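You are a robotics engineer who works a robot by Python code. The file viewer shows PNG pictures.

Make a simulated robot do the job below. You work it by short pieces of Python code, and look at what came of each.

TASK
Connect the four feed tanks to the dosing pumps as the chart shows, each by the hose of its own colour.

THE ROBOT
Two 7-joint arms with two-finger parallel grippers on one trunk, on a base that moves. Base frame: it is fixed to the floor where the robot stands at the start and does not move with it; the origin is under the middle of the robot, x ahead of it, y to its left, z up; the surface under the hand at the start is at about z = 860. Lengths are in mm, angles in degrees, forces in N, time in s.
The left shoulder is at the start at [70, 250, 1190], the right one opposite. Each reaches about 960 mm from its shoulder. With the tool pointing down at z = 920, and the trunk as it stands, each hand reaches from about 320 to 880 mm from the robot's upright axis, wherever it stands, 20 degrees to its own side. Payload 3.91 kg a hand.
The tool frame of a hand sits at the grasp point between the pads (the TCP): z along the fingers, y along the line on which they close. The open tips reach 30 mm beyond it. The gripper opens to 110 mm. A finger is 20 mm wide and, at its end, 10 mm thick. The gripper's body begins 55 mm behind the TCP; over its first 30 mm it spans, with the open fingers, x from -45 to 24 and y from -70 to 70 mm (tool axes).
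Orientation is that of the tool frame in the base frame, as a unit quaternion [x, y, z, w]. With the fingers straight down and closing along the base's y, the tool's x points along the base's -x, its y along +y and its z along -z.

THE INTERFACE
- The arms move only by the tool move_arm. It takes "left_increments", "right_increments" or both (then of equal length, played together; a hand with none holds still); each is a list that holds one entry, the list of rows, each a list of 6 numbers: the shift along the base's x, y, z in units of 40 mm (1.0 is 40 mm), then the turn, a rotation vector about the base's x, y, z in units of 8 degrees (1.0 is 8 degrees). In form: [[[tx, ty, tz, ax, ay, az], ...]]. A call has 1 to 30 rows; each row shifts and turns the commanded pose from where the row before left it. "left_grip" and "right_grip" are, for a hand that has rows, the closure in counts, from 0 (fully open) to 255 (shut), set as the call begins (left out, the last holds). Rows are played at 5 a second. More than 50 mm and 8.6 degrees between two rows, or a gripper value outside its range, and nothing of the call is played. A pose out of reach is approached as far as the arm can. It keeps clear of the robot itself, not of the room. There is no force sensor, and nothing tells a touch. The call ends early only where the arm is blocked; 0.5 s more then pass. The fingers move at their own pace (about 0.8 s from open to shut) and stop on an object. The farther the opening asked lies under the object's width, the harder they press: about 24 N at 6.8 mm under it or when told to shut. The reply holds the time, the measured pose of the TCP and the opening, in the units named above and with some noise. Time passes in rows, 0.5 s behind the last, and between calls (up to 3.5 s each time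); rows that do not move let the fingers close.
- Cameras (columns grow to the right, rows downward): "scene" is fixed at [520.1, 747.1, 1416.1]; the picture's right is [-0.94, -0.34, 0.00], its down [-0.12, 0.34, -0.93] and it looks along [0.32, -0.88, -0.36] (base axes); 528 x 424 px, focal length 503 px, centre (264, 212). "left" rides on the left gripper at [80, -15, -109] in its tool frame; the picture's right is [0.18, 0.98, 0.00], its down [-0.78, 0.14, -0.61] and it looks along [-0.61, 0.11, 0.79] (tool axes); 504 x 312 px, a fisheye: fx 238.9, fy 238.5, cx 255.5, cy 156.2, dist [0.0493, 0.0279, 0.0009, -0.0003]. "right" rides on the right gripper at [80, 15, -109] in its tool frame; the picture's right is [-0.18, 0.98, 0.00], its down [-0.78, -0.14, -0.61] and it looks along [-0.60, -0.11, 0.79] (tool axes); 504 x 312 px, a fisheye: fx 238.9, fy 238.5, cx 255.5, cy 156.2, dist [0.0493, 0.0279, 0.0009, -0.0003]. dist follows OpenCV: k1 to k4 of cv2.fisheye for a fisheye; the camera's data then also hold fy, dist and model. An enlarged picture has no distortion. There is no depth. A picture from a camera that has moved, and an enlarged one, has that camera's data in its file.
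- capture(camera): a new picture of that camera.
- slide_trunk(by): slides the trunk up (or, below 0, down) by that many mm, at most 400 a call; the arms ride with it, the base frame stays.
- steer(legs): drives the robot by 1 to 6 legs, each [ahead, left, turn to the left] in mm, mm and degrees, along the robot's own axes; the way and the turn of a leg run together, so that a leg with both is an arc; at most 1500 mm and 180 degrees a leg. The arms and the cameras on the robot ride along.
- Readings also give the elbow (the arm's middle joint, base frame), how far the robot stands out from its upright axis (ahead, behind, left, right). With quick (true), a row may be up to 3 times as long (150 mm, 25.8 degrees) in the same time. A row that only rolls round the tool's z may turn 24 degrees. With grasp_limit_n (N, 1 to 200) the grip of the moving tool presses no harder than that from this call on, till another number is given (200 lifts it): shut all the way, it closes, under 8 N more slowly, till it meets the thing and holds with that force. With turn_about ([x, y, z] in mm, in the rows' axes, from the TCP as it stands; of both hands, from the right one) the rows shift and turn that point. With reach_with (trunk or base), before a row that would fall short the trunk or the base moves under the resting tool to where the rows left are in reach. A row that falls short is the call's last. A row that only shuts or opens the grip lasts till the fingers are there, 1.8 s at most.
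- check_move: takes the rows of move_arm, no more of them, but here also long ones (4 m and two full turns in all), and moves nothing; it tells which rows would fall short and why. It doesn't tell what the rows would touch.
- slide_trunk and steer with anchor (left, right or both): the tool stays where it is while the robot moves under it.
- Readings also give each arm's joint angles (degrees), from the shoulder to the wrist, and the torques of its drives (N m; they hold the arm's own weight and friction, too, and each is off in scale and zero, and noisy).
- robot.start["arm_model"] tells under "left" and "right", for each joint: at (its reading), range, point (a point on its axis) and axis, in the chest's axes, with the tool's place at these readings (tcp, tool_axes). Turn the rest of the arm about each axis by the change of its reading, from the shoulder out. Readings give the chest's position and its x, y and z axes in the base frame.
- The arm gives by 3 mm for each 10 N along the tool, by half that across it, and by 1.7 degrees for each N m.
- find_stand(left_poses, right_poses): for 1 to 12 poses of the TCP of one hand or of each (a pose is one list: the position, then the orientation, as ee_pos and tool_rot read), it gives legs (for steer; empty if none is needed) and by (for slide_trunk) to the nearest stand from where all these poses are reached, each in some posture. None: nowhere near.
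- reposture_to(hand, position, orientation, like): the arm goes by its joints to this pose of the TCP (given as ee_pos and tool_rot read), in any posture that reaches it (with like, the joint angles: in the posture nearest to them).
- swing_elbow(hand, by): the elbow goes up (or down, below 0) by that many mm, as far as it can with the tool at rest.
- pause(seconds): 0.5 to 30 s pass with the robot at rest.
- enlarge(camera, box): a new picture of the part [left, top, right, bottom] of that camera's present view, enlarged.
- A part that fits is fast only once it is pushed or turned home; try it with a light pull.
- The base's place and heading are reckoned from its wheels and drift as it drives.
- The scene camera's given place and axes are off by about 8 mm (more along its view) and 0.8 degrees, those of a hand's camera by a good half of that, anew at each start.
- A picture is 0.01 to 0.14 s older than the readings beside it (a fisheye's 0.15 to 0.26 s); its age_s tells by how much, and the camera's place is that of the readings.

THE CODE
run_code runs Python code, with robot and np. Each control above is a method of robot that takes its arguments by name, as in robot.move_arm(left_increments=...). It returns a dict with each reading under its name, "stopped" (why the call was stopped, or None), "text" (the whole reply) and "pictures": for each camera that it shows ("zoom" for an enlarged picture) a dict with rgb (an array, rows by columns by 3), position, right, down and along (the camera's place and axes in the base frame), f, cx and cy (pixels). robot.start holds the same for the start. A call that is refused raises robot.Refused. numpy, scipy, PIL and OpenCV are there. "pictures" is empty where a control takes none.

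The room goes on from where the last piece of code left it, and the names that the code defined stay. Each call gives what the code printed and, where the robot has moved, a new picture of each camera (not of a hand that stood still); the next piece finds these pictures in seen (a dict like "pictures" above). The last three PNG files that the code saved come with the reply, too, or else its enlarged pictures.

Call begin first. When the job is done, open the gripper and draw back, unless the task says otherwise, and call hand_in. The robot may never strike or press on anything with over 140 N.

Request:
begin()

```text
The code runs in /workdir/runs/start0.
time_s: 0.0
left_ee_pos: [498.7, 51.7, 1288.8]
left_tool_rot: [-0.001, 1.0, 0.0, 0.001]
left_finger_gap: 110.2
left_joint angles: [109.0, 19.9, -68.3, 95.7, -68.2, 115.2, -95.9]
left_joint torques: [26.7, -0.37, 7.73, -2.41, 0.13, 0.02, -0.16]
left_elbow: [429.5, 366.6, 1321.3]
right_ee_pos: [451.3, -318.0, 1259.4]
right_tool_rot: [0.0, 1.0, -0.001, 0.0]
right_finger_gap: 109.7
right_joint angles: [116.2, 63.3, -78.3, 113.7, -63.4, 115.4, -122.1]
right_joint torques: [18.58, -3.72, 8.04, -1.89, -0.01, 0.14, -0.08]
right_elbow: [242.3, -601.4, 1280.3]
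trunk travel left (down, up): [-625.0, 315.0]
robot x, y, heading: [-0.6, 0.4, -0.2]
stands out: [544.0, 290.0, 456.0, 665.0]
chest position: [15.9, 9.3, 1190.7]
chest axes: [[0.9999, 0.0, -0.0126], [-0.0001, 1.0, -0.0078], [0.0126, 0.0078, 0.9999]]
at 0 s; pictures: scene, right, left
```

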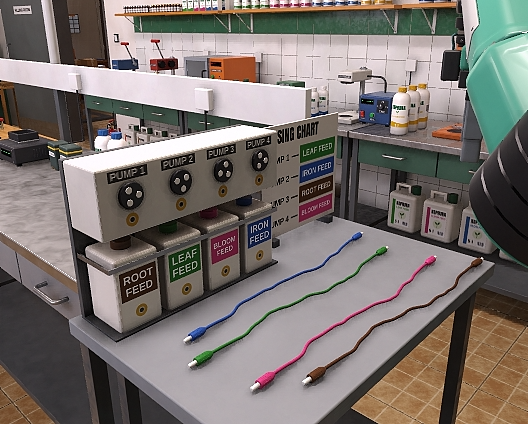

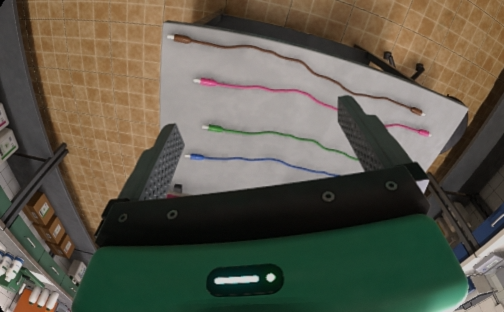

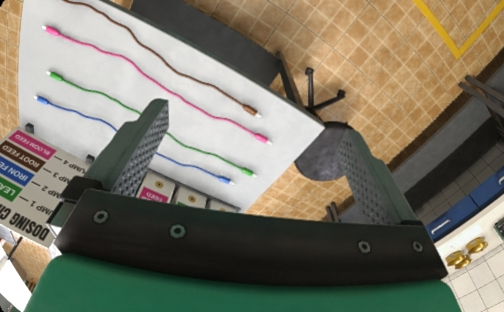

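```python
print(robot.start.keys())
for k,v in robot.start.items():
    if k not in ('pictures','text'): print(k, v)
for c,p in robot.start['pictures'].items():
    print(c, {k:(v if k!='rgb' else v.shape) for k,v in p.items()})
r=robot.enlarge(camera='scene', box=[250,100,360,240])
r=robot.enlarge(camera='scene', box=[60,110,290,350])
r=robot.enlarge(camera='scene', box=[170,220,500,410])
```

```text
dict_keys(['stopped', 'text', 'time_s', 'left_ee_pos', 'left_tool_rot', 'left_finger_gap', 'left_joint angles', 'left_joint torques', 'left_elbow', 'right_ee_pos', 'right_tool_rot', 'right_finger_gap', 'right_joint angles', 'right_joint torques', 'right_elbow', 'trunk travel left (down, up)', 'robot x, y, heading', 'stands out', 'chest position', 'chest axes', 'pictures', 'arm_model'])
stopped None
time_s 0.0
left_ee_pos [498.7, 51.7, 1288.8]
left_tool_rot [-0.001, 1.0, 0.0, 0.001]
left_finger_gap 110.2
left_joint angles [109.0, 19.9, -68.3, 95.7, -68.2, 115.2, -95.9]
left_joint torques [26.7, -0.37, 7.73, -2.41, 0.13, 0.02, -0.16]
left_elbow [429.5, 366.6, 1321.3]
right_ee_pos [451.3, -318.0, 1259.4]
right_tool_rot [0.0, 1.0, -0.001, 0.0]
right_finger_gap 109.7
right_joint angles [116.2, 63.3, -78.3, 113.7, -63.4, 115.4, -122.1]
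right_joint torques [18.58, -3.72, 8.04, -1.89, -0.01, 0.14, -0.08]
right_elbow [242.3, -601.4, 1280.3]
trunk travel left (down, up) [-625.0, 315.0]
robot x, y, heading [-0.6, 0.4, -0.2]
stands out [544.0, 290.0, 456.0, 665.0]
chest position [15.9, 9.3, 1190.7]
chest axes [[0.9999, 0.0, -0.0126], [-0.0001, 1.0, -0.0078], [0.0126, 0.0078, 0.9999]]
arm_model {'left': {'at': [108.97, 19.87, -68.3, 95.69, -68.19, 115.19, -95.92], 'range': [[-66.0, 170.0], [-23.0, 147.0], [-147.0, 147.0], [2.0, 144.0], [-164.0, 164.0], [-115.0, 115.0], [-172.0, 172.0]], 'point': [[55.0, 165.2, 1.1], [55.0, 240.8, 1.7], [161.2, 281.3, 40.0], [412.6, 358.2, 138.4], [440.5, 255.9, 194.7], [461.7, 27.8, 298.8], [463.0, 28.6, 243.8]], 'axis': [[0.0001, -1.0, -0.0078], [-0.337, -0.0073, 0.9415], [-0.8854, -0.3375, -0.3195], [0.4314, -0.3412, -0.8351], [-0.0841, 0.9065, -0.4138], [0.9942, 0.1042, 0.0262], [-0.0247, -0.0155, 0.9996]], 'slides': [False, False, False, False, False, False, False], 'tcp': [466.4, 30.7, 108.8], 'tool_axes': [[-0.9997, -0.0011, -0.0247], [-0.0015, 0.9999, 0.0155], [0.0247, 0.0155, -0.9996]]}, 'right': {'at': [116.15, 63.3, -78.34, 113.71, -63.35, 115.45, -122.13], 'range': [[-66.0, 170.0], [-23.0, 147.0], [-147.0, 147.0], [2.0, 144.0], [-164.0, 164.0], [-115.0, 115.0], [-172.0, 172.0]], 'point': [[55.0, -183.6, -1.6], [55.0, -259.2, -2.2], [103.1, -366.6, 21.3], [229.1, -608.5, 87.8], [297.6, -531.5, 149.5], [415.8, -340.6, 263.1], [417.1, -339.9, 208.1]], 'axis': [[0.0001, -1.0, -0.0078], [0.4521, 0.007, -0.892], [0.4009, -0.8949, 0.1962], [-0.6037, -0.097, 0.7913], [0.4696, 0.7588, 0.4514], [-0.8465, 0.5322, -0.0139], [0.0246, 0.0131, -0.9996]], 'slides': [False, False, False, False, False, False, False], 'tcp': [420.5, -338.1, 73.2], 'tool_axes': [[-0.9997, 0.0005, -0.0246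], [0.0002, 0.9999, 0.0131], [0.0246, 0.0131, -0.9996]]}}
scene {'position': array([ 520.1,  747.1, 1416.1]), 'right': array([-0.9391, -0.3437,  0.    ]), 'down': array([-0.1227,  0.3352, -0.9341]), 'along': array([ 0.321 , -0.8772, -0.3569]), 'f': 503.3, 'cx': 264.0, 'cy': 212.0, 'age_s': 0.094, 'rgb': (424, 528, 3)}
right {'position': array([ 371.2, -303.7, 1367.3]), 'right': array([ 0.1785,  0.9839, -0.003 ]), 'down': array([ 0.7751, -0.1388,  0.6163]), 'along': array([ 0.606 , -0.1124, -0.7874]), 'f': 238.9, 'cx': 255.5, 'cy': 156.2, 'fy': 238.5, 'dist': array([ 0.0493,  0.0279,  0.0009, -0.0003]), 'model': 'fisheye', 'age_s': 0.208, 'rgb': (312, 504, 3)}
left {'position': array([ 419.9,   36.9, 1398.1]), 'right': array([-1.805e-01,  9.836e-01, -1.000e-04]), 'down': array([0.7753, 0.1423, 0.6155]), 'along': array([ 0.6054,  0.1109, -0.7882]), 'f': 238.9, 'cx': 255.5, 'cy': 156.2, 'fy': 238.5, 'dist': array([ 0.0493,  0.0279,  0.0009, -0.0003]), 'model': 'fisheye', 'age_s': 0.227, 'rgb': (312, 504, 3)}
at 0 s; pictures: 002_zoom.png, 003_zoom.png, 004_zoom.png
```

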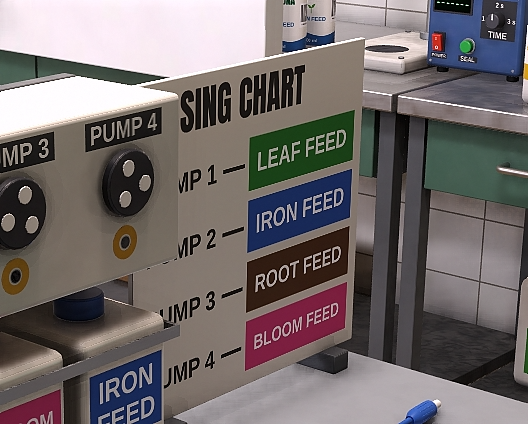

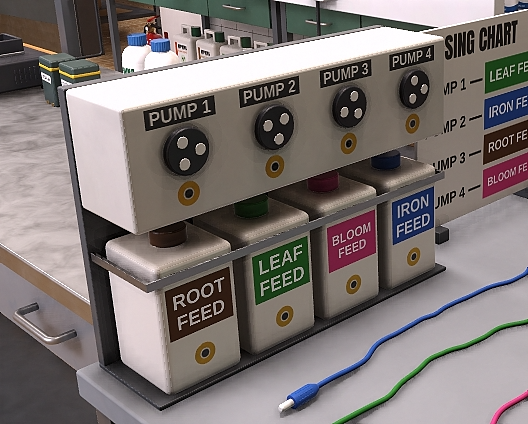

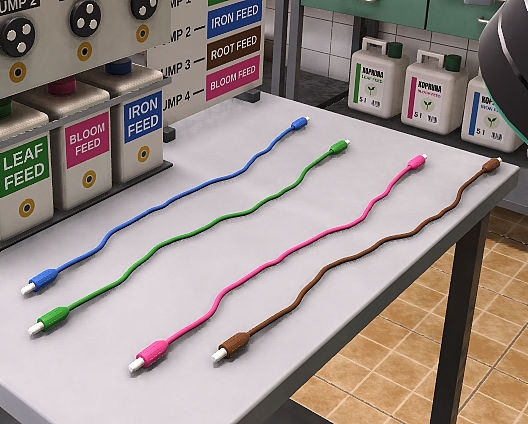

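```python
import cv2, numpy as np
from PIL import Image
from scipy.spatial.transform import Rotation as Rot
np.set_printoptions(precision=2, suppress=True, linewidth=160)
def ray(p,u,v):
    x=(u-p['cx'])/p['f']; y=(v-p['cy'])/p.get('fy',p['f'])
    if p.get('model')=='fisheye':
        td=np.hypot(x,y); k=p['dist']; t=td
        for _ in range(20):
            fv=t*(1+k[0]*t**2+k[1]*t**4+k[2]*t**6+k[3]*t**8)-td
            d=1+3*k[0]*t**2+5*k[1]*t**4+7*k[2]*t**6+9*k[3]*t**8
            t-=fv/d
        s=np.sin(t)/max(td,1e-9)
        d=np.array([x*s,y*s,np.cos(t)])
    else:
        d=np.array([x,y,1.]); d/=np.linalg.norm(d)
    return d[0]*np.array(p['right'])+d[1]*np.array(p['down'])+d[2]*np.array(p['along'])
def proj(p,X):
    q=np.array(X,float)-p['position']
    x,y,z=q@p['right'],q@p['down'],q@p['along']
    if p.get('model')=='fisheye':
        r=np.hypot(x,y); t=np.arctan2(r,z); k=p['dist']
        td=t*(1+k[0]*t**2+k[1]*t**4+k[2]*t**6+k[3]*t**8)
        return np.array([p['cx']+p['f']*td*x/r,p['cy']+p['fy']*td*y/r])
    return np.array([p['cx']+p['f']*x/z,p['cy']+p.get('fy',p['f'])*y/z])
def onplane(p,u,v,val,ax=2):
    d=ray(p,u,v); o=np.array(p['position']); return o+d*(val-o[ax])/d[ax]
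def tri(obs):
    A=np.zeros((3,3)); b=np.zeros(3)
    for p,u,v in obs:
        d=ray(p,u,v); M=np.eye(3)-np.outer(d,d); A+=M; b+=M@p['position']
    X=np.linalg.solve(A,b)
    return X,[np.round(proj(p,X)-[u,v],1) for p,u,v in obs]
S=robot.start['pictures']['scene']; L0=robot.start['pictures']['left']; R0=robot.start['pictures']['right']
for n,uv in dict(blueL=(196,334),greenL=(202,358),pinkL=(264,380),brownL=(316,374),blueR=(357,236),greenR=(382,250),pinkR=(430,260),brownR=(476,263),tabA=(69,320),tabB=(491,255),tabC=(331,216),rack1=(127,341),rack2=(277,262),rack0=(84,318)).items():
    print(n,onplane(S,*uv,867 if n[-1] in 'LR' else 860))
for n,uv in dict(blueL=(222,179),greenL=(246,171),pinkL=(260,138),brownL=(249,109),blueR=(43,100),greenR=(55,76),pinkR=(53,31)).items():
    print(n,onplane(L0,*uv,867))
for n,uv in dict(blueR=(197,157),greenR=(215,128),pinkR=(208,82),brownR=(182,39),pinkL=(423,132),brownL=(416,110)).items():
    print(n,onplane(R0,*uv,867))
```

```text
blueL [913.7   41.57 867.  ]
greenL [870.87 102.01 867.  ]
pinkL [750.06 118.67 867.  ]
brownL [674.15  75.04 867.  ]
blueR [ 713.81 -517.75  867.  ]
greenR [ 637.73 -450.82  867.  ]
pinkR [ 519.56 -433.12  867.  ]
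brownR [ 414.3  -454.34  867.  ]
tabA [1177.15   76.49  860.  ]
tabB [ 376.16 -530.85  860.  ]
tabC [ 817.76 -657.62  860.  ]
rack1 [1028.51   96.43  860.  ]
rack2 [ 871.98 -307.45  860.  ]
rack0 [1153.93   60.37  860.  ]
blueL [934.08  26.37 867.  ]
greenL [887.85  93.96 867.  ]
pinkL [765.  112.3 867. ]
brownL [685.15  69.15 867.  ]
blueR [ 733.71 -543.36  867.  ]
greenR [ 654.38 -472.15  867.  ]
pinkR [ 532.07 -450.24  867.  ]
blueR [ 730.97 -531.97  867.  ]
greenR [ 651.74 -457.53  867.  ]
pinkR [ 532.69 -441.15  867.  ]
brownR [ 427.12 -469.39  867.  ]
pinkL [754.06 104.93 867.  ]
brownL [679.17  64.41 867.  ]
at 0 s; pictures: none, as the robot has not moved
```

```python
print('stool',onplane(L0,305,112,60), onplane(L0,325,150,500), onplane(L0,310,72,50), onplane(L0,343,95,50))
print('corner L',onplane(L0,324,122,860), 'corner R', onplane(R0,164,22,860), onplane(R0,467,110,860))
r=robot.enlarge(camera='left', box=[170,0,420,200])
r=robot.enlarge(camera='scene', box=[230,350,340,410])
r=robot.enlarge(camera='scene', box=[90,170,200,340])
```

```text
stool [1041.41  469.15   60.  ] [1012.52  483.73  500.  ] [783.24 426.86  50.  ] [877.83 677.23  50.  ]
corner L [687.75 269.7  860.  ] corner R [ 383.   -498.67  860.  ] [702.22 255.87 860.  ]
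at 0 s; pictures: 005_zoom.png, 006_zoom.png, 007_zoom.png
```

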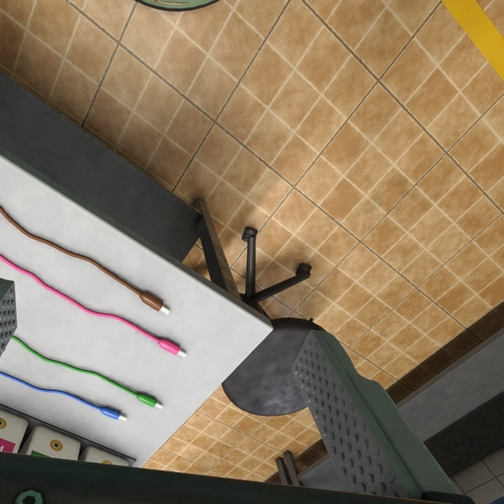

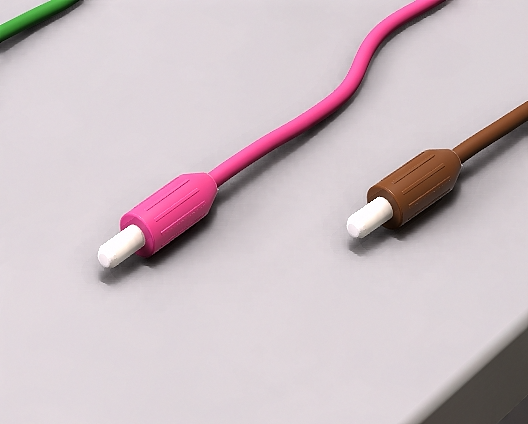

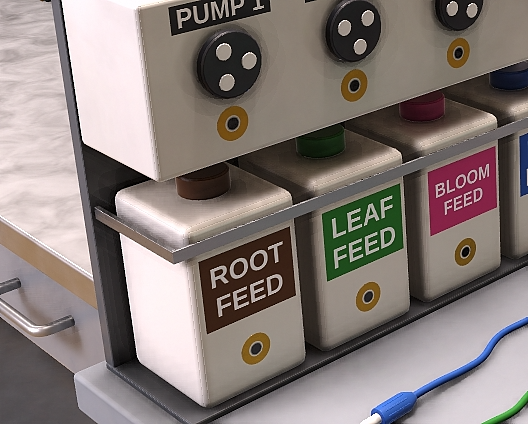

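```python
def show(r,keys=('time_s','left_ee_pos','left_tool_rot','left_finger_gap','left_joint angles','left_elbow','right_ee_pos','right_tool_rot','right_finger_gap','right_joint angles','right_elbow','robot x, y, heading','chest position','stopped')):
    for k in keys:
        if k in r: print(k,r[k])
z=robot.enlarge(camera='left', box=[170,0,420,200])['pictures']['zoom']
for h in (100,200,300): print('base front',onplane(z,178,12,h))
r=robot.steer(legs=[[0,0,-21],[120,150,0]])
print(r['text'])
```

```text
base front [281.37  57.81 100.  ]
base front [292.04  56.2  200.  ]
base front [302.71  54.59 300.  ]
time_s: 3.3
left_ee_pos: [644.7, -38.2, 1286.7]
left_tool_rot: [0.183, 0.983, 0.001, 0.0]
left_finger_gap: 110.2
left_joint angles: [108.0, 21.0, -68.4, 95.1, -68.9, 115.2, -97.9]
left_joint torques: [26.09, 0.1, 7.16, -2.26, 0.08, 0.02, -0.1]
left_elbow: [696.3, 289.4, 1315.1]
right_ee_pos: [467.5, -367.6, 1257.4]
right_tool_rot: [0.183, 0.983, -0.001, -0.001]
right_finger_gap: 109.7
right_joint angles: [115.6, 61.3, -79.0, 112.3, -64.0, 115.2, -121.8]
right_joint torques: [19.82, -4.1, 8.19, -1.53, -0.01, 0.15, -0.04]
right_elbow: [189.9, -547.3, 1285.3]
trunk travel left (down, up): [-625.0, 315.0]
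robot x, y, heading: [166.5, 91.7, -21.0]
stands out: [543.0, 290.0, 452.0, 670.0]
chest position: [167.3, 93.5, 1189.6]
chest axes: [[0.9323, -0.3617, -0.0035], [0.3617, 0.9323, 0.0011], [0.0028, -0.0023, 1.0]]
at 3 s; pictures: scene, right, left, 008_zoom.png
```

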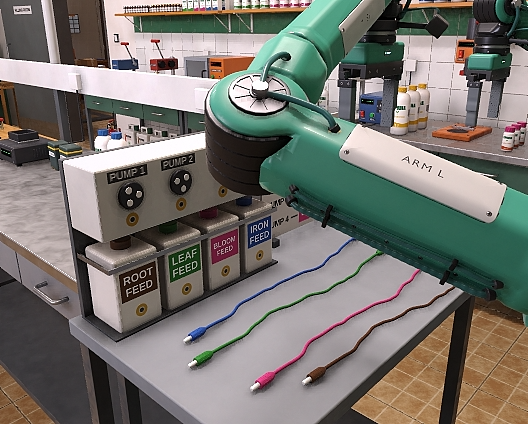

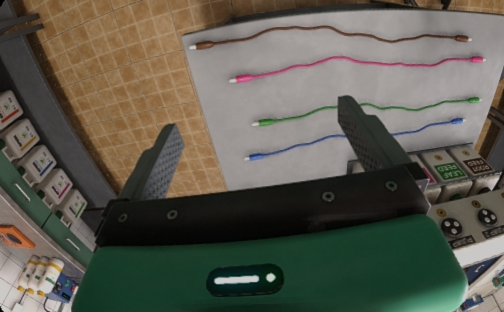

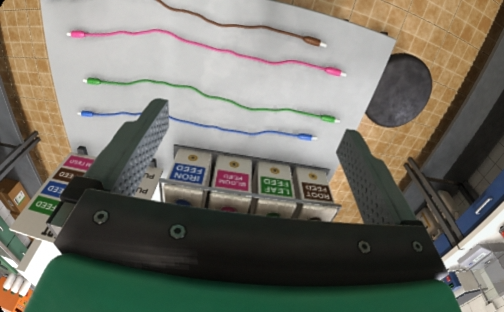

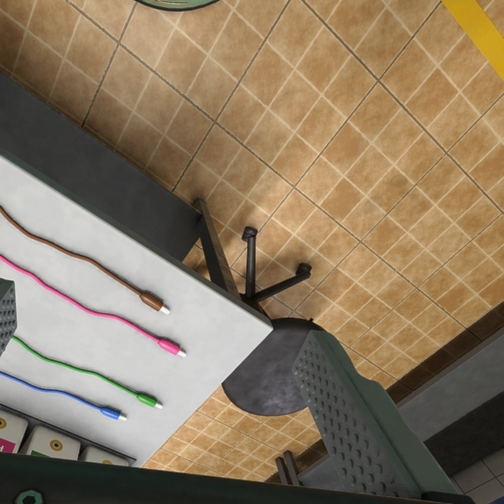

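```python
PSI=-21.0
RT=Rot.from_euler('z',PSI,degrees=True)
def W(p): return RT.apply(np.array(p,float))
def T(p): return RT.inv().apply(np.array(p,float))
RD=Rot.from_quat([0,1,0,0])
def ori(yaw,tilt,roll=0):
    return RT*Rot.from_euler('z',yaw,degrees=True)*Rot.from_euler('y',-tilt,degrees=True)*RD*Rot.from_euler('z',roll,degrees=True)
last=r
def upd(r):
    global last
    last=r; return r
def pose(h,r=None):
    r=r or last
    return np.array(r[h+'_ee_pos'],float), Rot.from_quat(r[h+'_tool_rot'])
def rows_between(p0,R0_,p1,R1,step=30,astep=6,nmin=1):
    dp=p1-p0; rv=(R1*R0_.inv()).as_rotvec(degrees=True)
    n=max(nmin,int(np.ceil(np.linalg.norm(dp)/step)),int(np.ceil(np.linalg.norm(rv)/astep)))
    return [list(map(float,np.r_[dp/n/40,rv/n/8]))]*n
def chk(h,targets):
    p,R=pose(h); rows=[]
    for pt,Rt in targets:
        pw=W(pt); rows+=rows_between(p,R,pw,Rt,step=200,astep=40); p,R=pw,Rt
    return robot.check_move(**{h+'_increments':[rows]})['text']
for h in ('left','right'): print(h,T(pose(h)[0]), T(last[h+'_elbow']))
L1=seen['left'];R1=seen['right']
for n,uv in dict(blueL=(306,137),greenL=(328,119),pinkL=(334,72),brownL=(312,41),blueR=(87,114),greenR=(93,81),pinkR=(77,34)).items():
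    print(n,T(onplane(L1,*uv,870)))
for n,uv in dict(blueR=(256,157),greenR=(266,122),pinkR=(243,78),brownR=(203,45)).items():
    print(n,T(onplane(R1,*uv,870)))
for (s,l) in [((142,310),(313,176)),((186,289),(272,168)),((226,271),(234,164)),((262,255),(194,158))]:
    X,e=tri([(S,*s),(L1,*l)]); print(T(X),e)
for s in [(133,218),(181,203),(222,191),(259,180)]:
    d=T(ray(S,*s)); o=T(S['position']); print(o+d*(940-o[0])/d[0])
print(ori(0,30).as_matrix())
print('L left ends',chk('left',[([620,300,1100],ori(0,30)),([620,330,1000],ori(90,30)),([608,310,890],ori(90,30)),([850,360,890],ori(90,30)),([800,360,1000],ori(0,30)),([920,400,930],ori(0,30)),([920,90,930],ori(0,30)),([920,90,1100],ori(0,30)),([920,400,1100],ori(0,30))]))
print('L right ends',chk('left',[([620,100,1100],ori(0,30)),([620,-200,1000],ori(-90,30)),([563,-280,890],ori(-90,30)),([860,-230,890],ori(-90,30))]))
print('R right ends',chk('right',[([620,-200,1100],ori(0,30)),([620,-200,1000],ori(-90,30)),([563,-280,890],ori(-90,30)),([860,-230,890],ori(-90,30)),([800,0,1000],ori(0,30)),([920,90,930],ori(0,30)),([920,400,930],ori(0,30)),([920,400,1100],ori(0,30)),([920,90,1100],ori(0,30))]))
```

```text
left [ 615.57  195.38 1286.7 ] [ 546.34  519.71 1315.1 ]
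right [ 568.18 -175.65 1257.4 ] [ 373.42 -442.89 1285.3 ]
blueL [852.46 375.69 870.  ]
greenL [788.02 416.39 870.  ]
pinkL [665.15 389.34 870.  ]
brownL [608.21 318.63 870.  ]
blueR [ 875.07 -237.57  870.  ]
greenR [ 772.95 -196.95  870.  ]
pinkR [ 652.82 -226.25  870.  ]
blueR [ 872.33 -230.22  870.  ]
greenR [ 772.31 -187.49  870.  ]
pinkR [ 654.65 -218.3   870.  ]
brownR [ 566.39 -283.52  870.  ]
[940.37 416.52 908.5 ] [array([-3.2, -3.6]), array([-0.4, -3.2])]
[944.88 300.85 898.63] [array([-1.5, -1.6]), array([-0.2, -1.7])]
[938.57 195.18 904.26] [array([-3. , -2.9]), array([-0.4, -3.4])]
[930.21  87.93 908.56] [array([-3.8, -3.4]), array([-0.6, -4.5])]
[ 940.    410.17 1086.9 ]
[ 940.    300.   1085.22]
[ 940.    189.5  1081.76]
[ 940.     73.15 1078.51]
[[-0.81  0.36  0.47]
 [ 0.31  0.93 -0.18]
 [-0.5   0.   -0.87]]
L left ends every row is in reach
L right ends left hand would fall short: row 5, 6, 7, 8 (row 5: joint 7 at its end (1 is at the shoulder); short by 28.0 mm and 8.0 degrees; no clear posture reaches the last pose from here; it does with the base 141.0 mm ahead and -141.0 to the left; with reach_with the robot looks for a place from which the rows are in reach)
R right ends right hand would fall short: row 13, 14, 15 (row 13: joint 2 at its end (1 is at the shoulder); short by 88.0 mm and 0.0 degrees; another posture of the arm reaches the last pose; with reach_with the robot looks for a place from which the rows are in reach)
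at 3 s; pictures: scene
```

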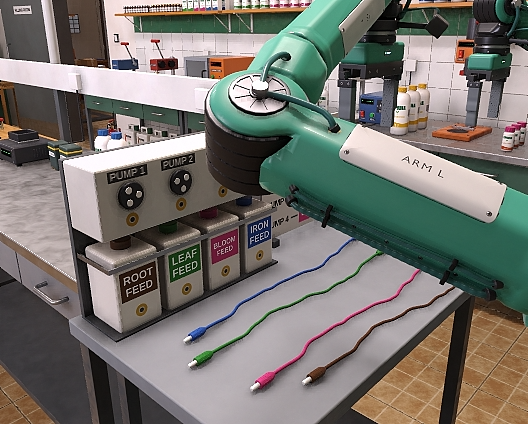

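```python
def play(h,rows,grip=None,**kw):
    out=None
    for i in range(0,len(rows),30):
        a={h+'_increments':[rows[i:i+30]]}
        if grip is not None: a[h+'_grip']=int(grip)
        out=upd(robot.move_arm(**a,**kw))
        if out['stopped']:
            print('STOPPED',out['stopped']); break
    return out
def path(h,targets,step=30,astep=6,grip=None,verbose=True,**kw):
    p,R=pose(h); rows=[]
    for pt,Rt in targets:
        pw=W(pt); Rt=R if Rt is None else Rt
        rows+=rows_between(p,R,pw,Rt,step,astep); p,R=pw,Rt
    out=play(h,rows,grip,**kw)
    p1,R1=pose(h)
    if verbose: print(h,'at',T(p1),'err',T(p1-p),'rot err',T((R1*R.inv()).as_rotvec(degrees=True)),'gap',out[h+'_finger_gap'],'q',out[h+'_joint angles'],'t',out['time_s'])
    return out
def go(h,pt,R=None,**kw): return path(h,[(pt,R)],**kw)
def grip(h,c,n=1,**kw):
    out=play(h,[[0.]*6]*n,grip=c,**kw); print(h,'gap',out[h+'_finger_gap']); return out
r=go('left',[760,250,1170],ori(0,35))
print(r['text'])
P=[];Q=[]
for i in range(6):
    c=robot.capture(camera='left'); P.append(c['pictures']['left']['position']); Q.append(c['pictures']['left']['along'])
print(c['text']); print(np.array(P)); print(np.array(Q)*1000)
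```

```text
left at [ 763.63  251.68 1170.9 ] err [3.63 1.68 0.9 ] rot err [-0.14  0.06 -0.06] gap 110.2 q [106.7, 33.1, -90.0, 104.6, -107.5, 84.2, -107.4] t 5.8
time_s: 5.8
left_ee_pos: [803.1, -38.7, 1170.9]
left_tool_rot: [0.174, 0.938, -0.056, 0.295]
left_finger_gap: 110.2
left_joint angles: [106.7, 33.1, -90.0, 104.6, -107.5, 84.2, -107.4]
left_joint torques: [26.11, -2.81, 8.11, -2.04, -0.51, -0.15, -0.06]
left_elbow: [700.0, 371.2, 1288.8]
right_ee_pos: [467.8, -367.5, 1257.5]
right_tool_rot: [0.183, 0.983, -0.001, -0.001]
right_finger_gap: 109.7
right_joint angles: [115.6, 61.3, -79.0, 112.4, -64.1, 115.2, -121.9]
right_joint torques: [19.68, -3.96, 7.84, -2.01, -0.04, 0.1, -0.01]
right_elbow: [189.9, -547.3, 1285.3]
left joints allow a turn about the tool's z of: [60.0, -300.0]
trunk travel left (down, up): [-625.0, 315.0]
robot x, y, heading: [166.4, 91.6, -21.0]
stands out: [671.0, 290.0, 517.0, 670.0]
chest position: [167.5, 93.7, 1190.1]
chest axes: [[0.9322, -0.3618, -0.0036], [0.3619, 0.9322, 0.0007], [0.0031, -0.002, 1.0]]
taken
[[ 679.2   -6.4 1215.9]
 [ 679.2   -6.4 1215.9]
 [ 679.2   -6.4 1215.9]
 [ 679.2   -6.4 1215.9]
 [ 679.2   -6.4 1215.9]
 [ 679.2   -6.4 1215.9]]
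[[ 922.9 -240.  -301.3]
 [ 922.9 -240.  -301.3]
 [ 922.9 -240.  -301.3]
 [ 922.9 -240.  -301.3]
 [ 922.9 -240.  -301.3]
 [ 922.9 -240.  -301.3]]
at 6 s; pictures: scene, left
```

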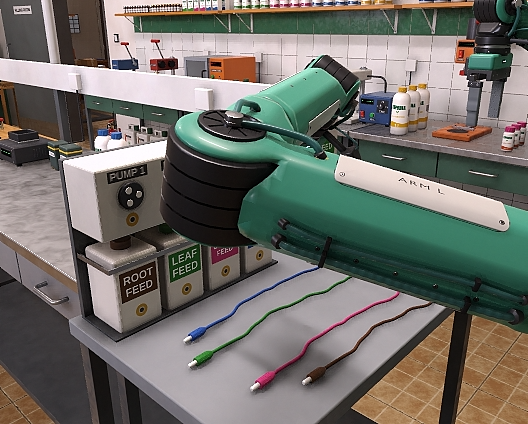

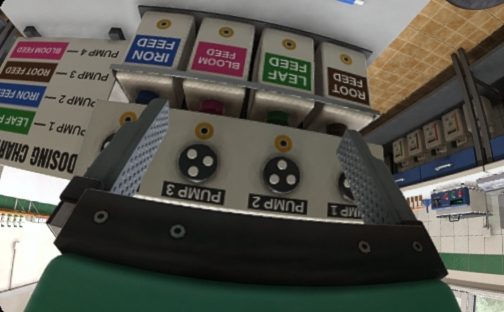

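```python
PORT={f'T{i+1}':np.array([940,b,905.]) for i,b in enumerate([412,303,195,88])}
PORT.update({f'P{i+1}':np.array([940,b,1085.]) for i,b in enumerate([412,303,195,88])})
def cap(h): return robot.capture(camera=h)['pictures'][h]
def zoom_at(h,Xt,half_mm=25,pic=None,minhalf=42):
    p=pic or cap(h); X=W(Xt); u,v=proj(p,X); d=np.linalg.norm(X-p['position'])
    hw=max(minhalf,p['f']*half_mm/d); H,Wd=p['rgb'].shape[:2]
    if not(0<u<Wd and 0<v<H): return None
    hh=hw
    u=np.clip(u,hw,Wd-hw); v=np.clip(v,hh,H-hh)
    z=robot.enlarge(camera=h,box=[int(u-hw),int(v-hh),int(u+hw),int(v+hh)])['pictures']['zoom']
    return z
def save(name,img): Image.fromarray(np.asarray(img,np.uint8)).save(name)
zs=[zoom_at('left',PORT[k]) for k in ('P2','P3','T2','T3')]
print({k:(v if k!='rgb' else v.shape) for k,v in zs[0].items()})
save('a.png',np.vstack([np.hstack([zs[0]['rgb'],zs[1]['rgb']]),np.hstack([zs[2]['rgb'],zs[3]['rgb']])]))
```

```text
{'position': array([ 679.2,   -6.4, 1215.9]), 'right': array([ 0.22,  0.97, -0.1 ]), 'down': array([0.32, 0.03, 0.95]), 'along': array([ 0.92, -0.24, -0.3 ]), 'f': 1378.3, 'cx': 103.3, 'cy': 374.8, 'age_s': 0.2, 'rgb': (504, 504, 3)}
at 6 s; pictures: a.png
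```

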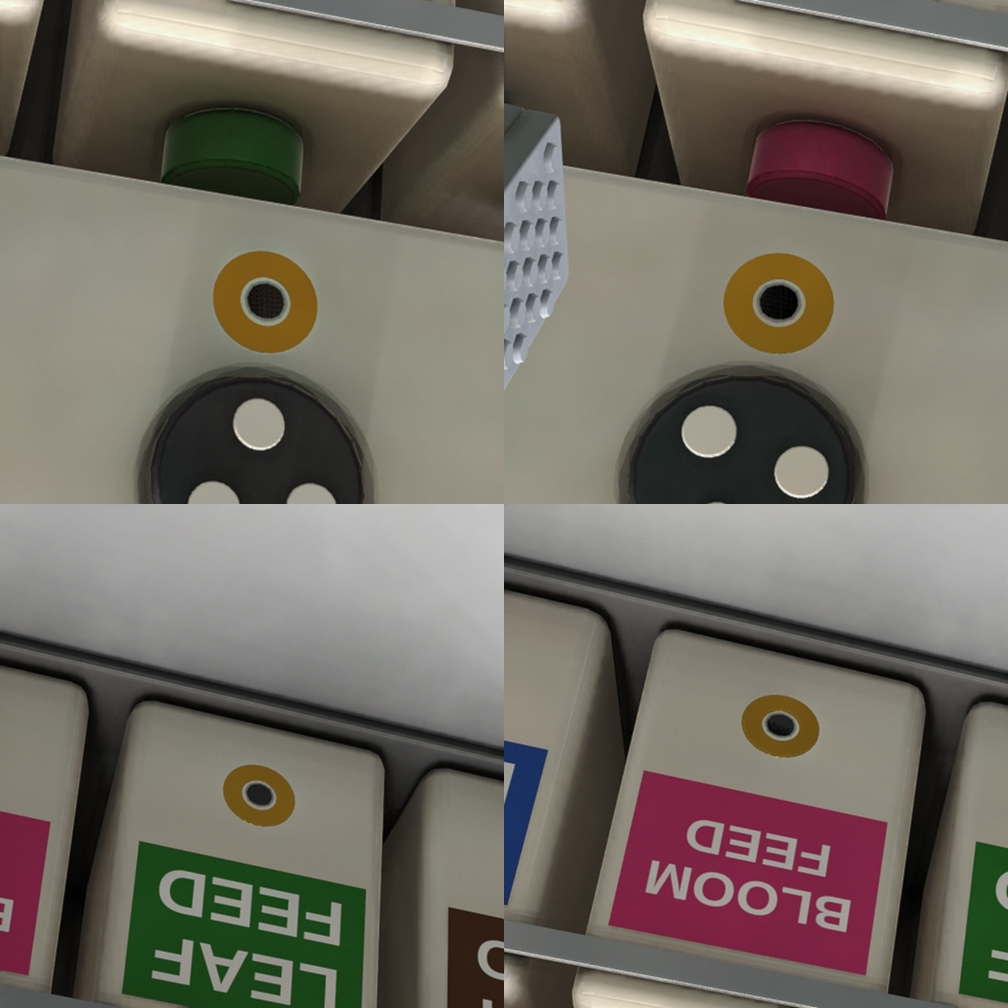

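```python
def find_ring(z,Xt,maxd=130):
    img=cv2.GaussianBlur(z['rgb'],(3,3),0); hsv=cv2.cvtColor(img,cv2.COLOR_RGB2HSV)
    m=((hsv[...,0]>=12)&(hsv[...,0]<=32)&(hsv[...,1]>125)&(hsv[...,2]>50)).astype(np.uint8)
    cs,_=cv2.findContours(m,cv2.RETR_EXTERNAL,cv2.CHAIN_APPROX_NONE)
    uv=proj(z,W(Xt)); best=None
    for c in cs:
        if len(c)<60: continue
        c=c[:,0,:].astype(float)
        if c.min()<2 or c[:,0].max()>m.shape[1]-3 or c[:,1].max()>m.shape[0]-3: continue
        o=T(z['position']); D=np.array([T(ray(z,*q)) for q in c[::2]])
        Pp=o+D*((Xt[0]-o[0])/D[:,0])[:,None]; y=Pp[:,1:]
        A=np.c_[2*y,np.ones(len(y))]; s=np.linalg.lstsq(A,(y**2).sum(1),rcond=None)[0]
        rad=np.sqrt(s[2]+s[0]**2+s[1]**2); res=np.std(np.linalg.norm(y-s[:2],axis=1))
        cen=np.array([Xt[0],s[0],s[1]]); q=proj(z,W(cen))
        if 9<rad<17 and res<0.45 and np.linalg.norm(q-uv)<maxd*2:
            if best is None or np.linalg.norm(q-uv)<best[0]: best=(np.linalg.norm(q-uv),q,cen,rad,res)
    return best
OBS={'left':[],'right':[]}
def slim(z): return {k:v for k,v in z.items() if k!='rgb'}
def survey(h,names=None,pr=True):
    p=cap(h)
    for k in names or PORT:
        uv=proj(p,W(PORT[k]))
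        if not(15<uv[0]<490 and 12<uv[1]<215): continue
        z=zoom_at(h,PORT[k],pic=p)
        if z is None: continue
        b=find_ring(z,PORT[k])
        if b is None: continue
        OBS[h].append((k,slim(z),b[1],pose(h)))
        if pr: print(k,b[2],'r %.2f res %.2f'%(b[3],b[4]))
survey('left')
for pt,R in [([800,350,1130],ori(0,35)),([780,330,1100],ori(-20,45)),([800,140,1130],ori(0,35)),([780,150,1100],ori(20,30)),([780,150,980],ori(0,35)),([780,350,980],ori(0,35))]:
    go('left',pt,R); robot.pause(seconds=0.5); survey('left')
```

```text
T1 [940.   417.82 910.82] r 12.44 res 0.18
T2 [940.   308.93 908.12] r 12.63 res 0.17
T3 [940.   198.08 905.4 ] r 12.79 res 0.14
T4 [940.    85.61 902.77] r 12.94 res 0.16
P2 [ 940.    308.6  1095.09] r 12.74 res 0.08
P3 [ 940.    198.09 1094.  ] r 12.93 res 0.08
left at [ 796.94  348.23 1128.6 ] err [-3.06 -1.77 -1.4 ] rot err [-0.16  0.17 -0.07] gap 110.2 q [103.4, 44.2, -92.9, 104.0, -109.9, 76.6, -117.3] t 7.2
T1 [940.   418.59 910.95] r 12.51 res 0.14
T2 [940.   309.47 908.7 ] r 12.65 res 0.12
T3 [940.   198.57 906.36] r 12.78 res 0.14
T4 [940.    85.68 904.1 ] r 12.89 res 0.19
P1 [ 940.    418.55 1095.19] r 12.63 res 0.07
P2 [ 940.    309.64 1094.51] r 12.77 res 0.07
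P4 [ 940.     85.97 1093.05] r 13.02 res 0.15
left at [ 780.8   330.57 1099.7 ] err [ 0.8   0.57 -0.3 ] rot err [ 0.34 -0.07  0.07] gap 110.2 q [98.0, 50.6, -92.6, 112.2, -117.7, 59.5, -129.1] t 9.1
T1 [940.   423.09 907.9 ] r 12.60 res 0.11
T2 [940.   313.46 905.85] r 12.73 res 0.11
T3 [940.   201.71 903.68] r 12.85 res 0.12
T4 [940.    87.99 901.45] r 12.96 res 0.16
P2 [ 940.    312.98 1092.2 ] r 12.80 res 0.07
P3 [ 940.    201.44 1091.72] r 12.97 res 0.10
left at [ 798.12  140.88 1129.2 ] err [-1.88  0.88 -0.8 ] rot err [-0.38 -0.21  0.1 ] gap 110.2 q [102.4, 17.0, -91.7, 91.8, -112.4, 82.4, -103.0] t 11.6
T1 [940.   417.6  910.62] r 12.23 res 0.21
T2 [940.   310.08 908.24] r 12.49 res 0.16
T3 [940.   200.58 905.86] r 12.74 res 0.13
T4 [940.    89.19 903.5 ] r 12.95 res 0.14
P1 [ 940.    417.24 1095.51] r 12.37 res 0.16
P3 [ 940.    200.53 1094.08] r 12.90 res 0.07
P4 [ 940.     89.24 1093.45] r 13.10 res 0.07
left at [ 779.79  148.73 1101.6 ] err [-0.21 -1.27  1.6 ] rot err [ 0.37 -0.15 -0.11] gap 110.2 q [101.3, 13.6, -93.0, 89.4, -109.3, 93.0, -85.1] t 13.5
T1 [940.   410.51 912.84] r 12.08 res 0.25
T2 [940.   304.04 910.51] r 12.38 res 0.21
T3 [940.   195.59 908.1 ] r 12.64 res 0.15
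T4 [940.    85.26 905.67] r 12.86 res 0.13
P2 [ 940.    303.63 1095.6 ] r 12.52 res 0.13
P3 [ 940.    195.4  1094.94] r 12.79 res 0.07
left at [780.8 150.3 980.8] err [0.8 0.3 0.8] rot err [0.09 0.25 0.27] gap 110.2 q [92.6, 18.4, -100.5, 97.1, -124.3, 75.4, -93.4] t 15.4
T1 [940.   416.48 910.53] r 12.30 res 0.15
T3 [940.   200.05 908.32] r 12.77 res 0.09
T4 [940.    89.1  907.21] r 12.93 res 0.08
left at [779.5  349.57 976.2 ] err [-0.5  -0.43 -3.8 ] rot err [ 0.03  0.31 -0.36] gap 110.2 q [93.5, 45.4, -102.5, 108.5, -124.7, 66.2, -106.9] t 17.9
T1 [940.   418.18 910.48] r 12.57 res 0.08
T2 [940.   309.3  909.38] r 12.71 res 0.08
T4 [940.    85.76 907.16] r 12.94 res 0.15
at 18 s; pictures: scene, left, 095_zoom.png, 096_zoom.png, 097_zoom.png
```

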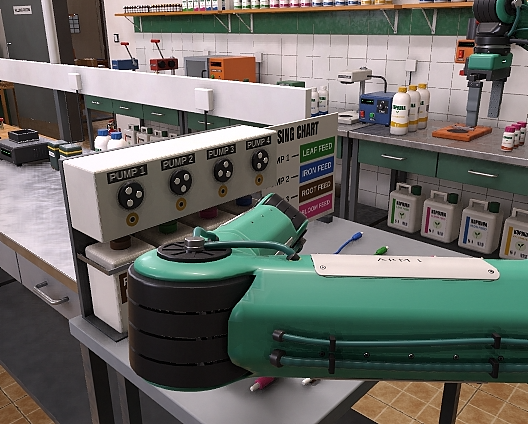

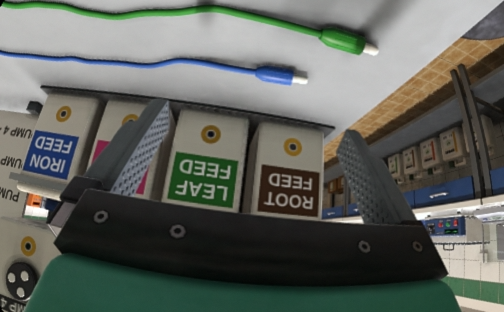

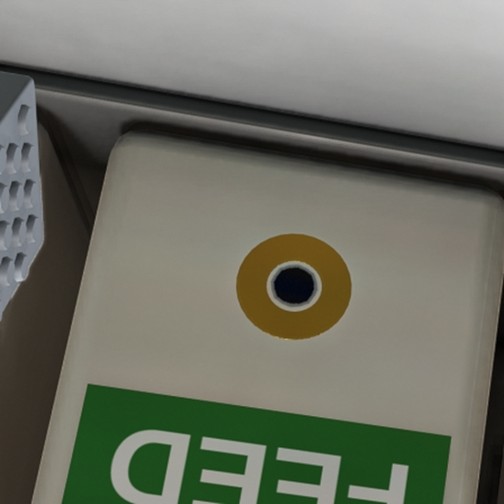

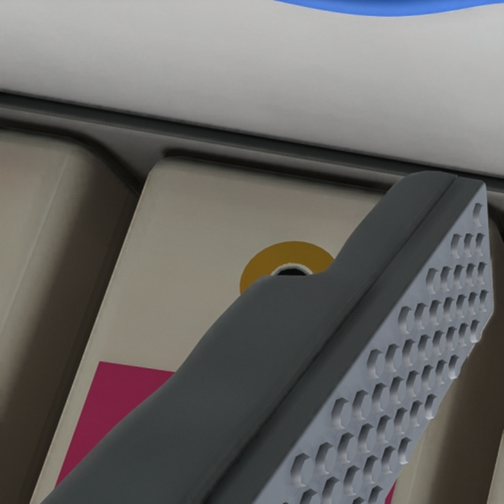

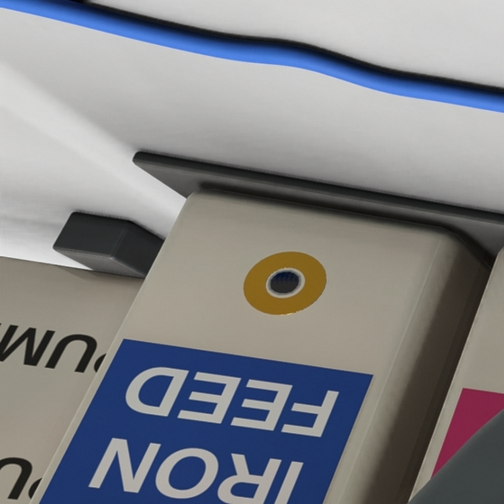

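```python
from scipy.optimize import least_squares
def corr(p,d):
    M=np.array([p['right'],p['down'],p['along']],float).T
    U,_,Vt=np.linalg.svd(M); M=U@Vt
    M2=M@Rot.from_rotvec(d[3:6],degrees=True).as_matrix()
    q=dict(p); q['position']=np.array(p['position'])+M@d[:3]; q['right'],q['down'],q['along']=M2.T
    if len(d)>6: 
        q['f']=p['f']*(1+d[6]/100)
        if 'fy' in p: q['fy']=p['fy']*(1+d[6]/100)
    return q
names=list(PORT)
def fit(hands,usef=False):
    nd=7 if usef else 6
    def unpack(x): return {h:x[i*nd:(i+1)*nd] for i,h in enumerate(hands)},{k:x[len(hands)*nd+3*i:len(hands)*nd+3*i+3] for i,k in enumerate(names)}
    def res(x):
        D,Pp=unpack(x); o=[]
        for h in hands:
            for k,z,uv,_ in OBS[h]:
                q=corr(z,D[h]); o+=list((proj(q,W(Pp[k]))-uv)*np.linalg.norm(W(Pp[k])-q['position'])/z['f']/0.3)
            o+=list(D[h][:3]/4)+list(D[h][3:6]/0.5)
        return np.array(o)
    x0=np.r_[np.zeros(nd*len(hands)),np.concatenate([PORT[k] for k in names])]
    s=least_squares(res,x0); D,Pp=unpack(s.x)
    sd=np.sqrt(np.diag(np.linalg.inv(s.jac.T@s.jac)))
    print('rms mm',np.std(s.fun)*0.3,'max',np.abs(s.fun).max()*.3); print(D, 'sd',sd[:nd*len(hands)+3])
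    for k in names: print(k,Pp[k])
    return D,Pp
D,Pp=fit(['left'])
_=fit(['left'],True)
r=upd(robot.pause(seconds=0.5)); print(T(pose('left')[0]))
r=upd(robot.pause(seconds=0.5)); print(T(pose('left')[0]))
```

```text
rms mm 0.4202016728872074 max 1.4502735626520673
{'left': array([ 0.07, -7.83, 13.53, -0.33, -0.11, -0.02])} sd [0.84 2.12 0.59 0.05 0.07 0.03 0.51 0.92 2.1 ]
T1 [953.94 418.86 899.65]
T2 [951.73 309.26 899.2 ]
T3 [949.35 199.42 898.93]
T4 [946.93  89.49 898.77]
P1 [ 953.2   419.22 1085.06]
P2 [ 952.21  309.15 1084.64]
P3 [ 948.57  199.02 1084.88]
P4 [ 946.67   89.92 1084.52]
rms mm 0.37771473491852847 max 1.0234791146336957
{'left': array([-1.37, -7.56,  7.29,  0.02, -0.  , -0.02,  2.6 ])} sd [0.87 2.11 1.27 0.08 0.07 0.03 0.47 0.58 0.92 2.12]
T1 [955.53 418.1  897.16]
T2 [952.58 308.28 897.35]
T3 [949.88 198.59 897.38]
T4 [947.42  88.8  897.29]
P1 [ 954.5   418.41 1083.13]
P2 [ 952.9   308.05 1082.79]
P3 [ 949.21  198.21 1083.17]
P4 [ 946.83   88.99 1083.27]
[779.21 349.77 976.3 ]
[779.11 349.74 976.3 ]
at 19 s; pictures: scene
```

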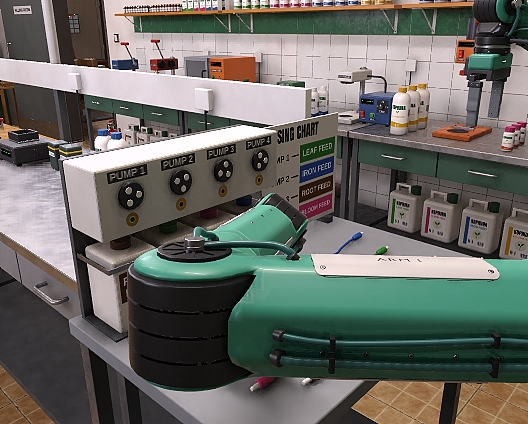

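```python
for k in names: PORT[k]=Pp[k].copy()
def tool2T(h,v):
    p,R=pose(h); return T(p+R.apply(v))
def mark(z,pts,col=(255,0,0),d=None,img=None):
    img=(z['rgb'] if img is None else img).copy(); q=z if d is None else corr(z,d)
    for X in pts:
        u,v=proj(q,W(X)); cv2.drawMarker(img,(int(round(u)),int(round(v))),col,cv2.MARKER_CROSS,10,1)
    return img
ims=[];FZ=[]
for c in (0,200):
    grip('left',c,n=3); upd(robot.pause(seconds=0.5)); g=last['left_finger_gap']/2; row=[]
    for s in (-1,1):
        z=zoom_at('left',tool2T('left',[0,s*g,20]),half_mm=20); FZ.append((z,s,g,pose('left')))
        pts=[tool2T('left',[x,s*g,30]) for x in (-10,10)]
        row.append(mark(z,pts,(0,255,0),D['left'],mark(z,pts)))
    ims.append(np.hstack(row))
save('a.png',np.vstack(ims))
```

```text
left gap 110.2
left gap 23.9
at 23 s; pictures: scene, left, a.png
```

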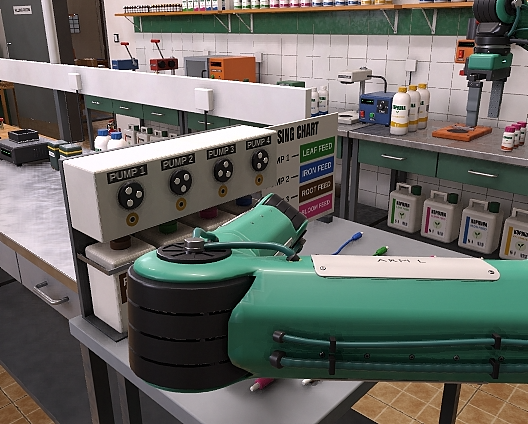

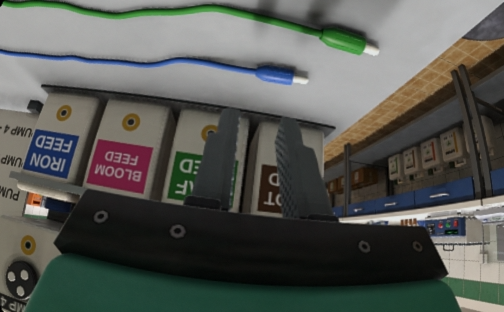

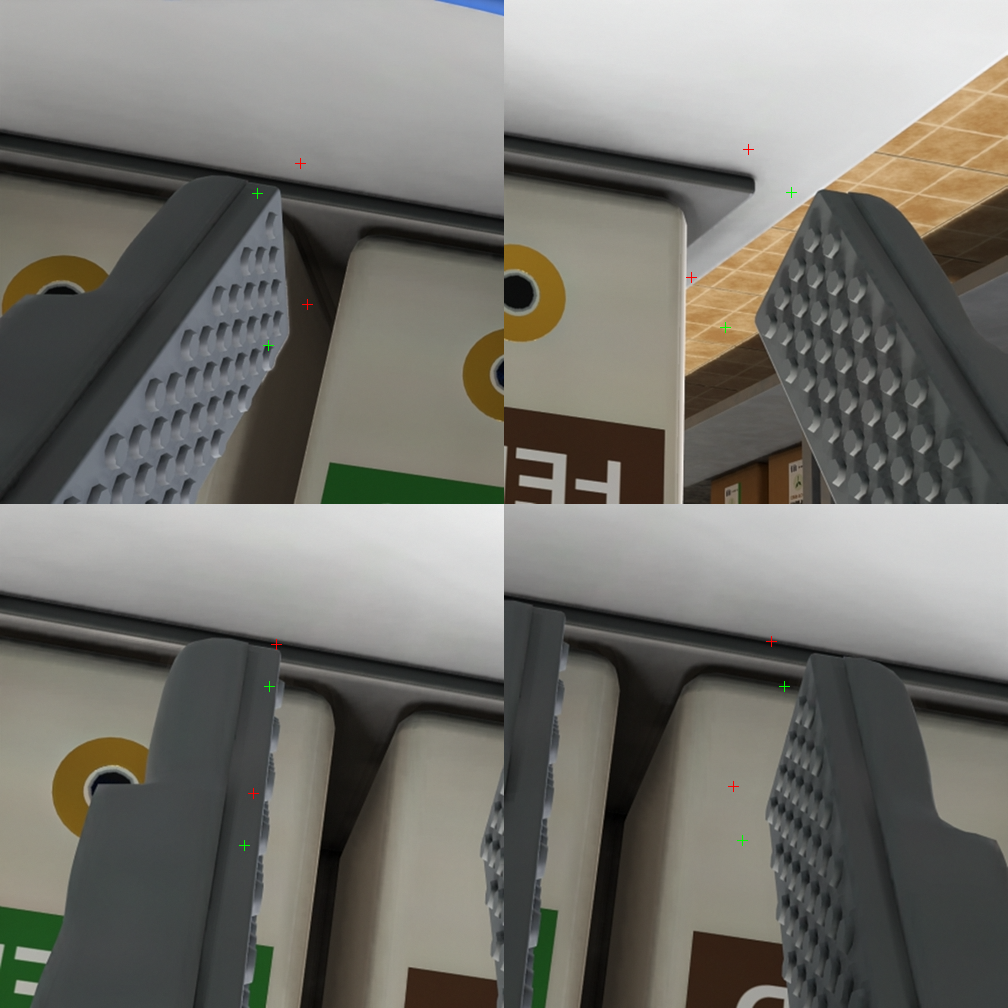

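```python
FOBS={'left':[(FZ[0],10,(278,190)),(FZ[0],-10,(289,334)),(FZ[1],10,(316,191)),(FZ[1],-10,(252,320)),(FZ[2],10,(280,144)),(FZ[3],10,(304,152)),(FZ[3],-10,(261,314))]}
def fitf(h,usef=False,free=False):
    def res(x):
        d=x[:7] if usef else x[:6]; o=[]
        for (z,s,g,(p,R)),xx,uv in FOBS[h]:
            X=p+R.apply([xx*x[9]/10,s*(g+x[7]),x[8]]); o+=list((proj(corr(z,d),X)-uv)/2)
        o+=list(x[:3]/5)+list(x[3:6]/0.45)+[x[6]/2,(x[7]-0.5)/0.7,(x[8]-30)/(3 if free else .3),(x[9]-10)/(1 if free else .1)]
        return np.array(o)
    s=least_squares(res,np.r_[np.zeros(8),30,10]); print(s.x, s.fun[:-10]*2); return s.x
fitf('left'); fitf('left',free=True)
for k,z,uv,_ in OBS['left']:
    q=corr(z,D['left']); print(k,T(z['position']),(proj(q,W(PORT[k]))-uv)*np.linalg.norm(W(PORT[k])-q['position'])/z['f'])
```

```text
[ 2.63 -4.05 13.03  0.36 -1.91 -0.25 -0.    0.66 29.96 10.07] [ -1.5  -13.59  -0.78  -5.3   -1.91 -15.71  -3.61  -4.76   2.05  17.41   1.83  11.09   3.14   6.69]
[ 2.72 -2.65 10.59  0.22 -1.94 -0.26  0.    0.69 27.09 10.17] [ -1.51 -13.95  -0.54  -4.6   -1.79 -16.13  -4.11  -4.23   1.91  16.94   2.13  10.68   3.09   7.32]
T1 [ 636.38  237.43 1215.9 ] [ 0.28 -0.15]
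T2 [ 636.38  237.43 1215.9 ] [0.54 0.06]
T3 [ 636.38  237.43 1215.9 ] [1.02 0.3 ]
T4 [ 636.38  237.43 1215.9 ] [1.45 0.49]
P2 [ 636.38  237.43 1215.9 ] [ 0.37 -0.39]
P3 [ 636.38  237.43 1215.9 ] [ 0.66 -0.41]
T1 [ 670.12  336.5  1171.4 ] [-0.36  0.1 ]
T2 [ 670.12  336.5  1171.4 ] [-0.39 -0.08]
T3 [ 670.12  336.5  1171.4 ] [-0.75 -0.3 ]
T4 [ 670.12  336.5  1171.4 ] [-1.27 -0.63]
P1 [ 670.12  336.5  1171.4 ] [-0.04  0.31]
P2 [ 670.12  336.5  1171.4 ] [-0.53  0.27]
P4 [ 670.12  336.5  1171.4 ] [-0.04  0.26]
T1 [ 649.29  363.42 1120.3 ] [0.14 0.2 ]
T2 [ 649.29  363.42 1120.3 ] [0.08 0.07]
T3 [ 649.29  363.42 1120.3 ] [0.23 0.09]
T4 [ 649.29  363.42 1120.3 ] [0.44 0.24]
P2 [ 649.29  363.42 1120.3 ] [0.35 0.16]
P3 [ 649.29  363.42 1120.3 ] [-0.12  0.32]
T1 [ 670.1   126.44 1171.3 ] [-0.29  0.06]
T2 [ 670.1   126.44 1171.3 ] [-0.44 -0.06]
T3 [ 670.1   126.44 1171.3 ] [-0.47 -0.15]
T4 [ 670.1   126.44 1171.3 ] [-0.58 -0.24]
P1 [ 670.1   126.44 1171.3 ] [ 0.04 -0.24]
P3 [ 670.1   126.44 1171.3 ] [-0.83 -0.27]
P4 [ 670.1   126.44 1171.3 ] [ 0.06 -0.38]
T1 [ 669.41   93.61 1154.8 ] [0.42 0.03]
T2 [ 669.41   93.61 1154.8 ] [0.27 0.21]
T3 [ 669.41   93.61 1154.8 ] [0.2  0.49]
T4 [ 669.41   93.61 1154.8 ] [-0.01  0.83]
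P2 [ 669.41   93.61 1154.8 ] [-0.17 -0.07]
P3 [ 669.41   93.61 1154.8 ] [0.26 0.39]
T1 [ 652.51  135.97 1025.1 ] [ 0.02 -0.2 ]
T3 [ 652.51  135.97 1025.1 ] [-0.22 -0.42]
T4 [ 652.51  135.97 1025.1 ] [-0.32 -0.43]
T1 [ 652.36  337.82 1022.8 ] [-0.07 -0.03]
T2 [ 652.36  337.82 1022.8 ] [-0.   -0.17]
T4 [ 652.36  337.82 1022.8 ] [ 0.34 -0.2 ]
at 23 s; pictures: none, as the robot has not moved
```

```python
ims=[]
def toolray(h,z,u,v,d=None):
    p,R=pose(h); q=z if d is None else corr(z,d)
    return R.inv().apply(q['position']-p),R.inv().apply(ray(q,u,v))
for (z,s,g,(p,R)),xx,uv in FOBS['left']:
    o=R.inv().apply(z['position']-p); d=R.inv().apply(ray(z,*uv)); print(s,g,xx,o,o+d*(xx-o[0])/d[0], z['f'],z['cx'],z['cy'])
for c in (0,60,120,180,230,255):
    grip('left',c,n=3); upd(robot.pause(seconds=0.5))
    z=robot.enlarge(camera='left',box=[150,70,360,200])['pictures']['zoom']; ims.append(z['rgb']); print(z['f'],z['cx'],z['cy'],z['rgb'].shape)
save('a.png',np.vstack([np.hstack(ims[i:i+2]) for i in (0,2,4)]))
```

```text
-1 55.1 10 [  77.77  -12.73 -110.38] [ 10.   -55.4   21.97] 1196.2 739.2 485.7
-1 55.1 -10 [  77.77  -12.73 -110.38] [-10.   -55.17  22.28] 1196.2 739.2 485.7
1 55.1 10 [  77.77  -12.73 -110.38] [10.   62.01 21.87] 1267.8 -190.0 341.2
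1 55.1 -10 [  77.77  -12.73 -110.38] [-10.    62.11  22.06] 1267.8 -190.0 341.2
-1 11.95 10 [  80.58  -14.55 -109.64] [ 10.   -11.42  29.2 ] 1376.4 370.1 416.8
1 11.95 10 [  80.58  -14.55 -109.64] [10.   16.05 27.84] 1384.0 151.4 380.6
1 11.95 -10 [  80.58  -14.55 -109.64] [-10.    15.58  24.27] 1384.0 151.4 380.6
left gap 109.9
521.7 253.1 304.3 (504, 504, 3)
left gap 84.1
521.7 253.1 304.3 (504, 504, 3)
left gap 58.3
521.7 253.1 304.3 (504, 504, 3)
left gap 31.9
521.7 253.1 304.3 (504, 504, 3)
left gap 11.3
521.7 253.1 304.3 (504, 504, 3)
left gap 0.0
521.7 253.1 304.3 (504, 504, 3)
at 32 s; pictures: scene, left, a.png
```

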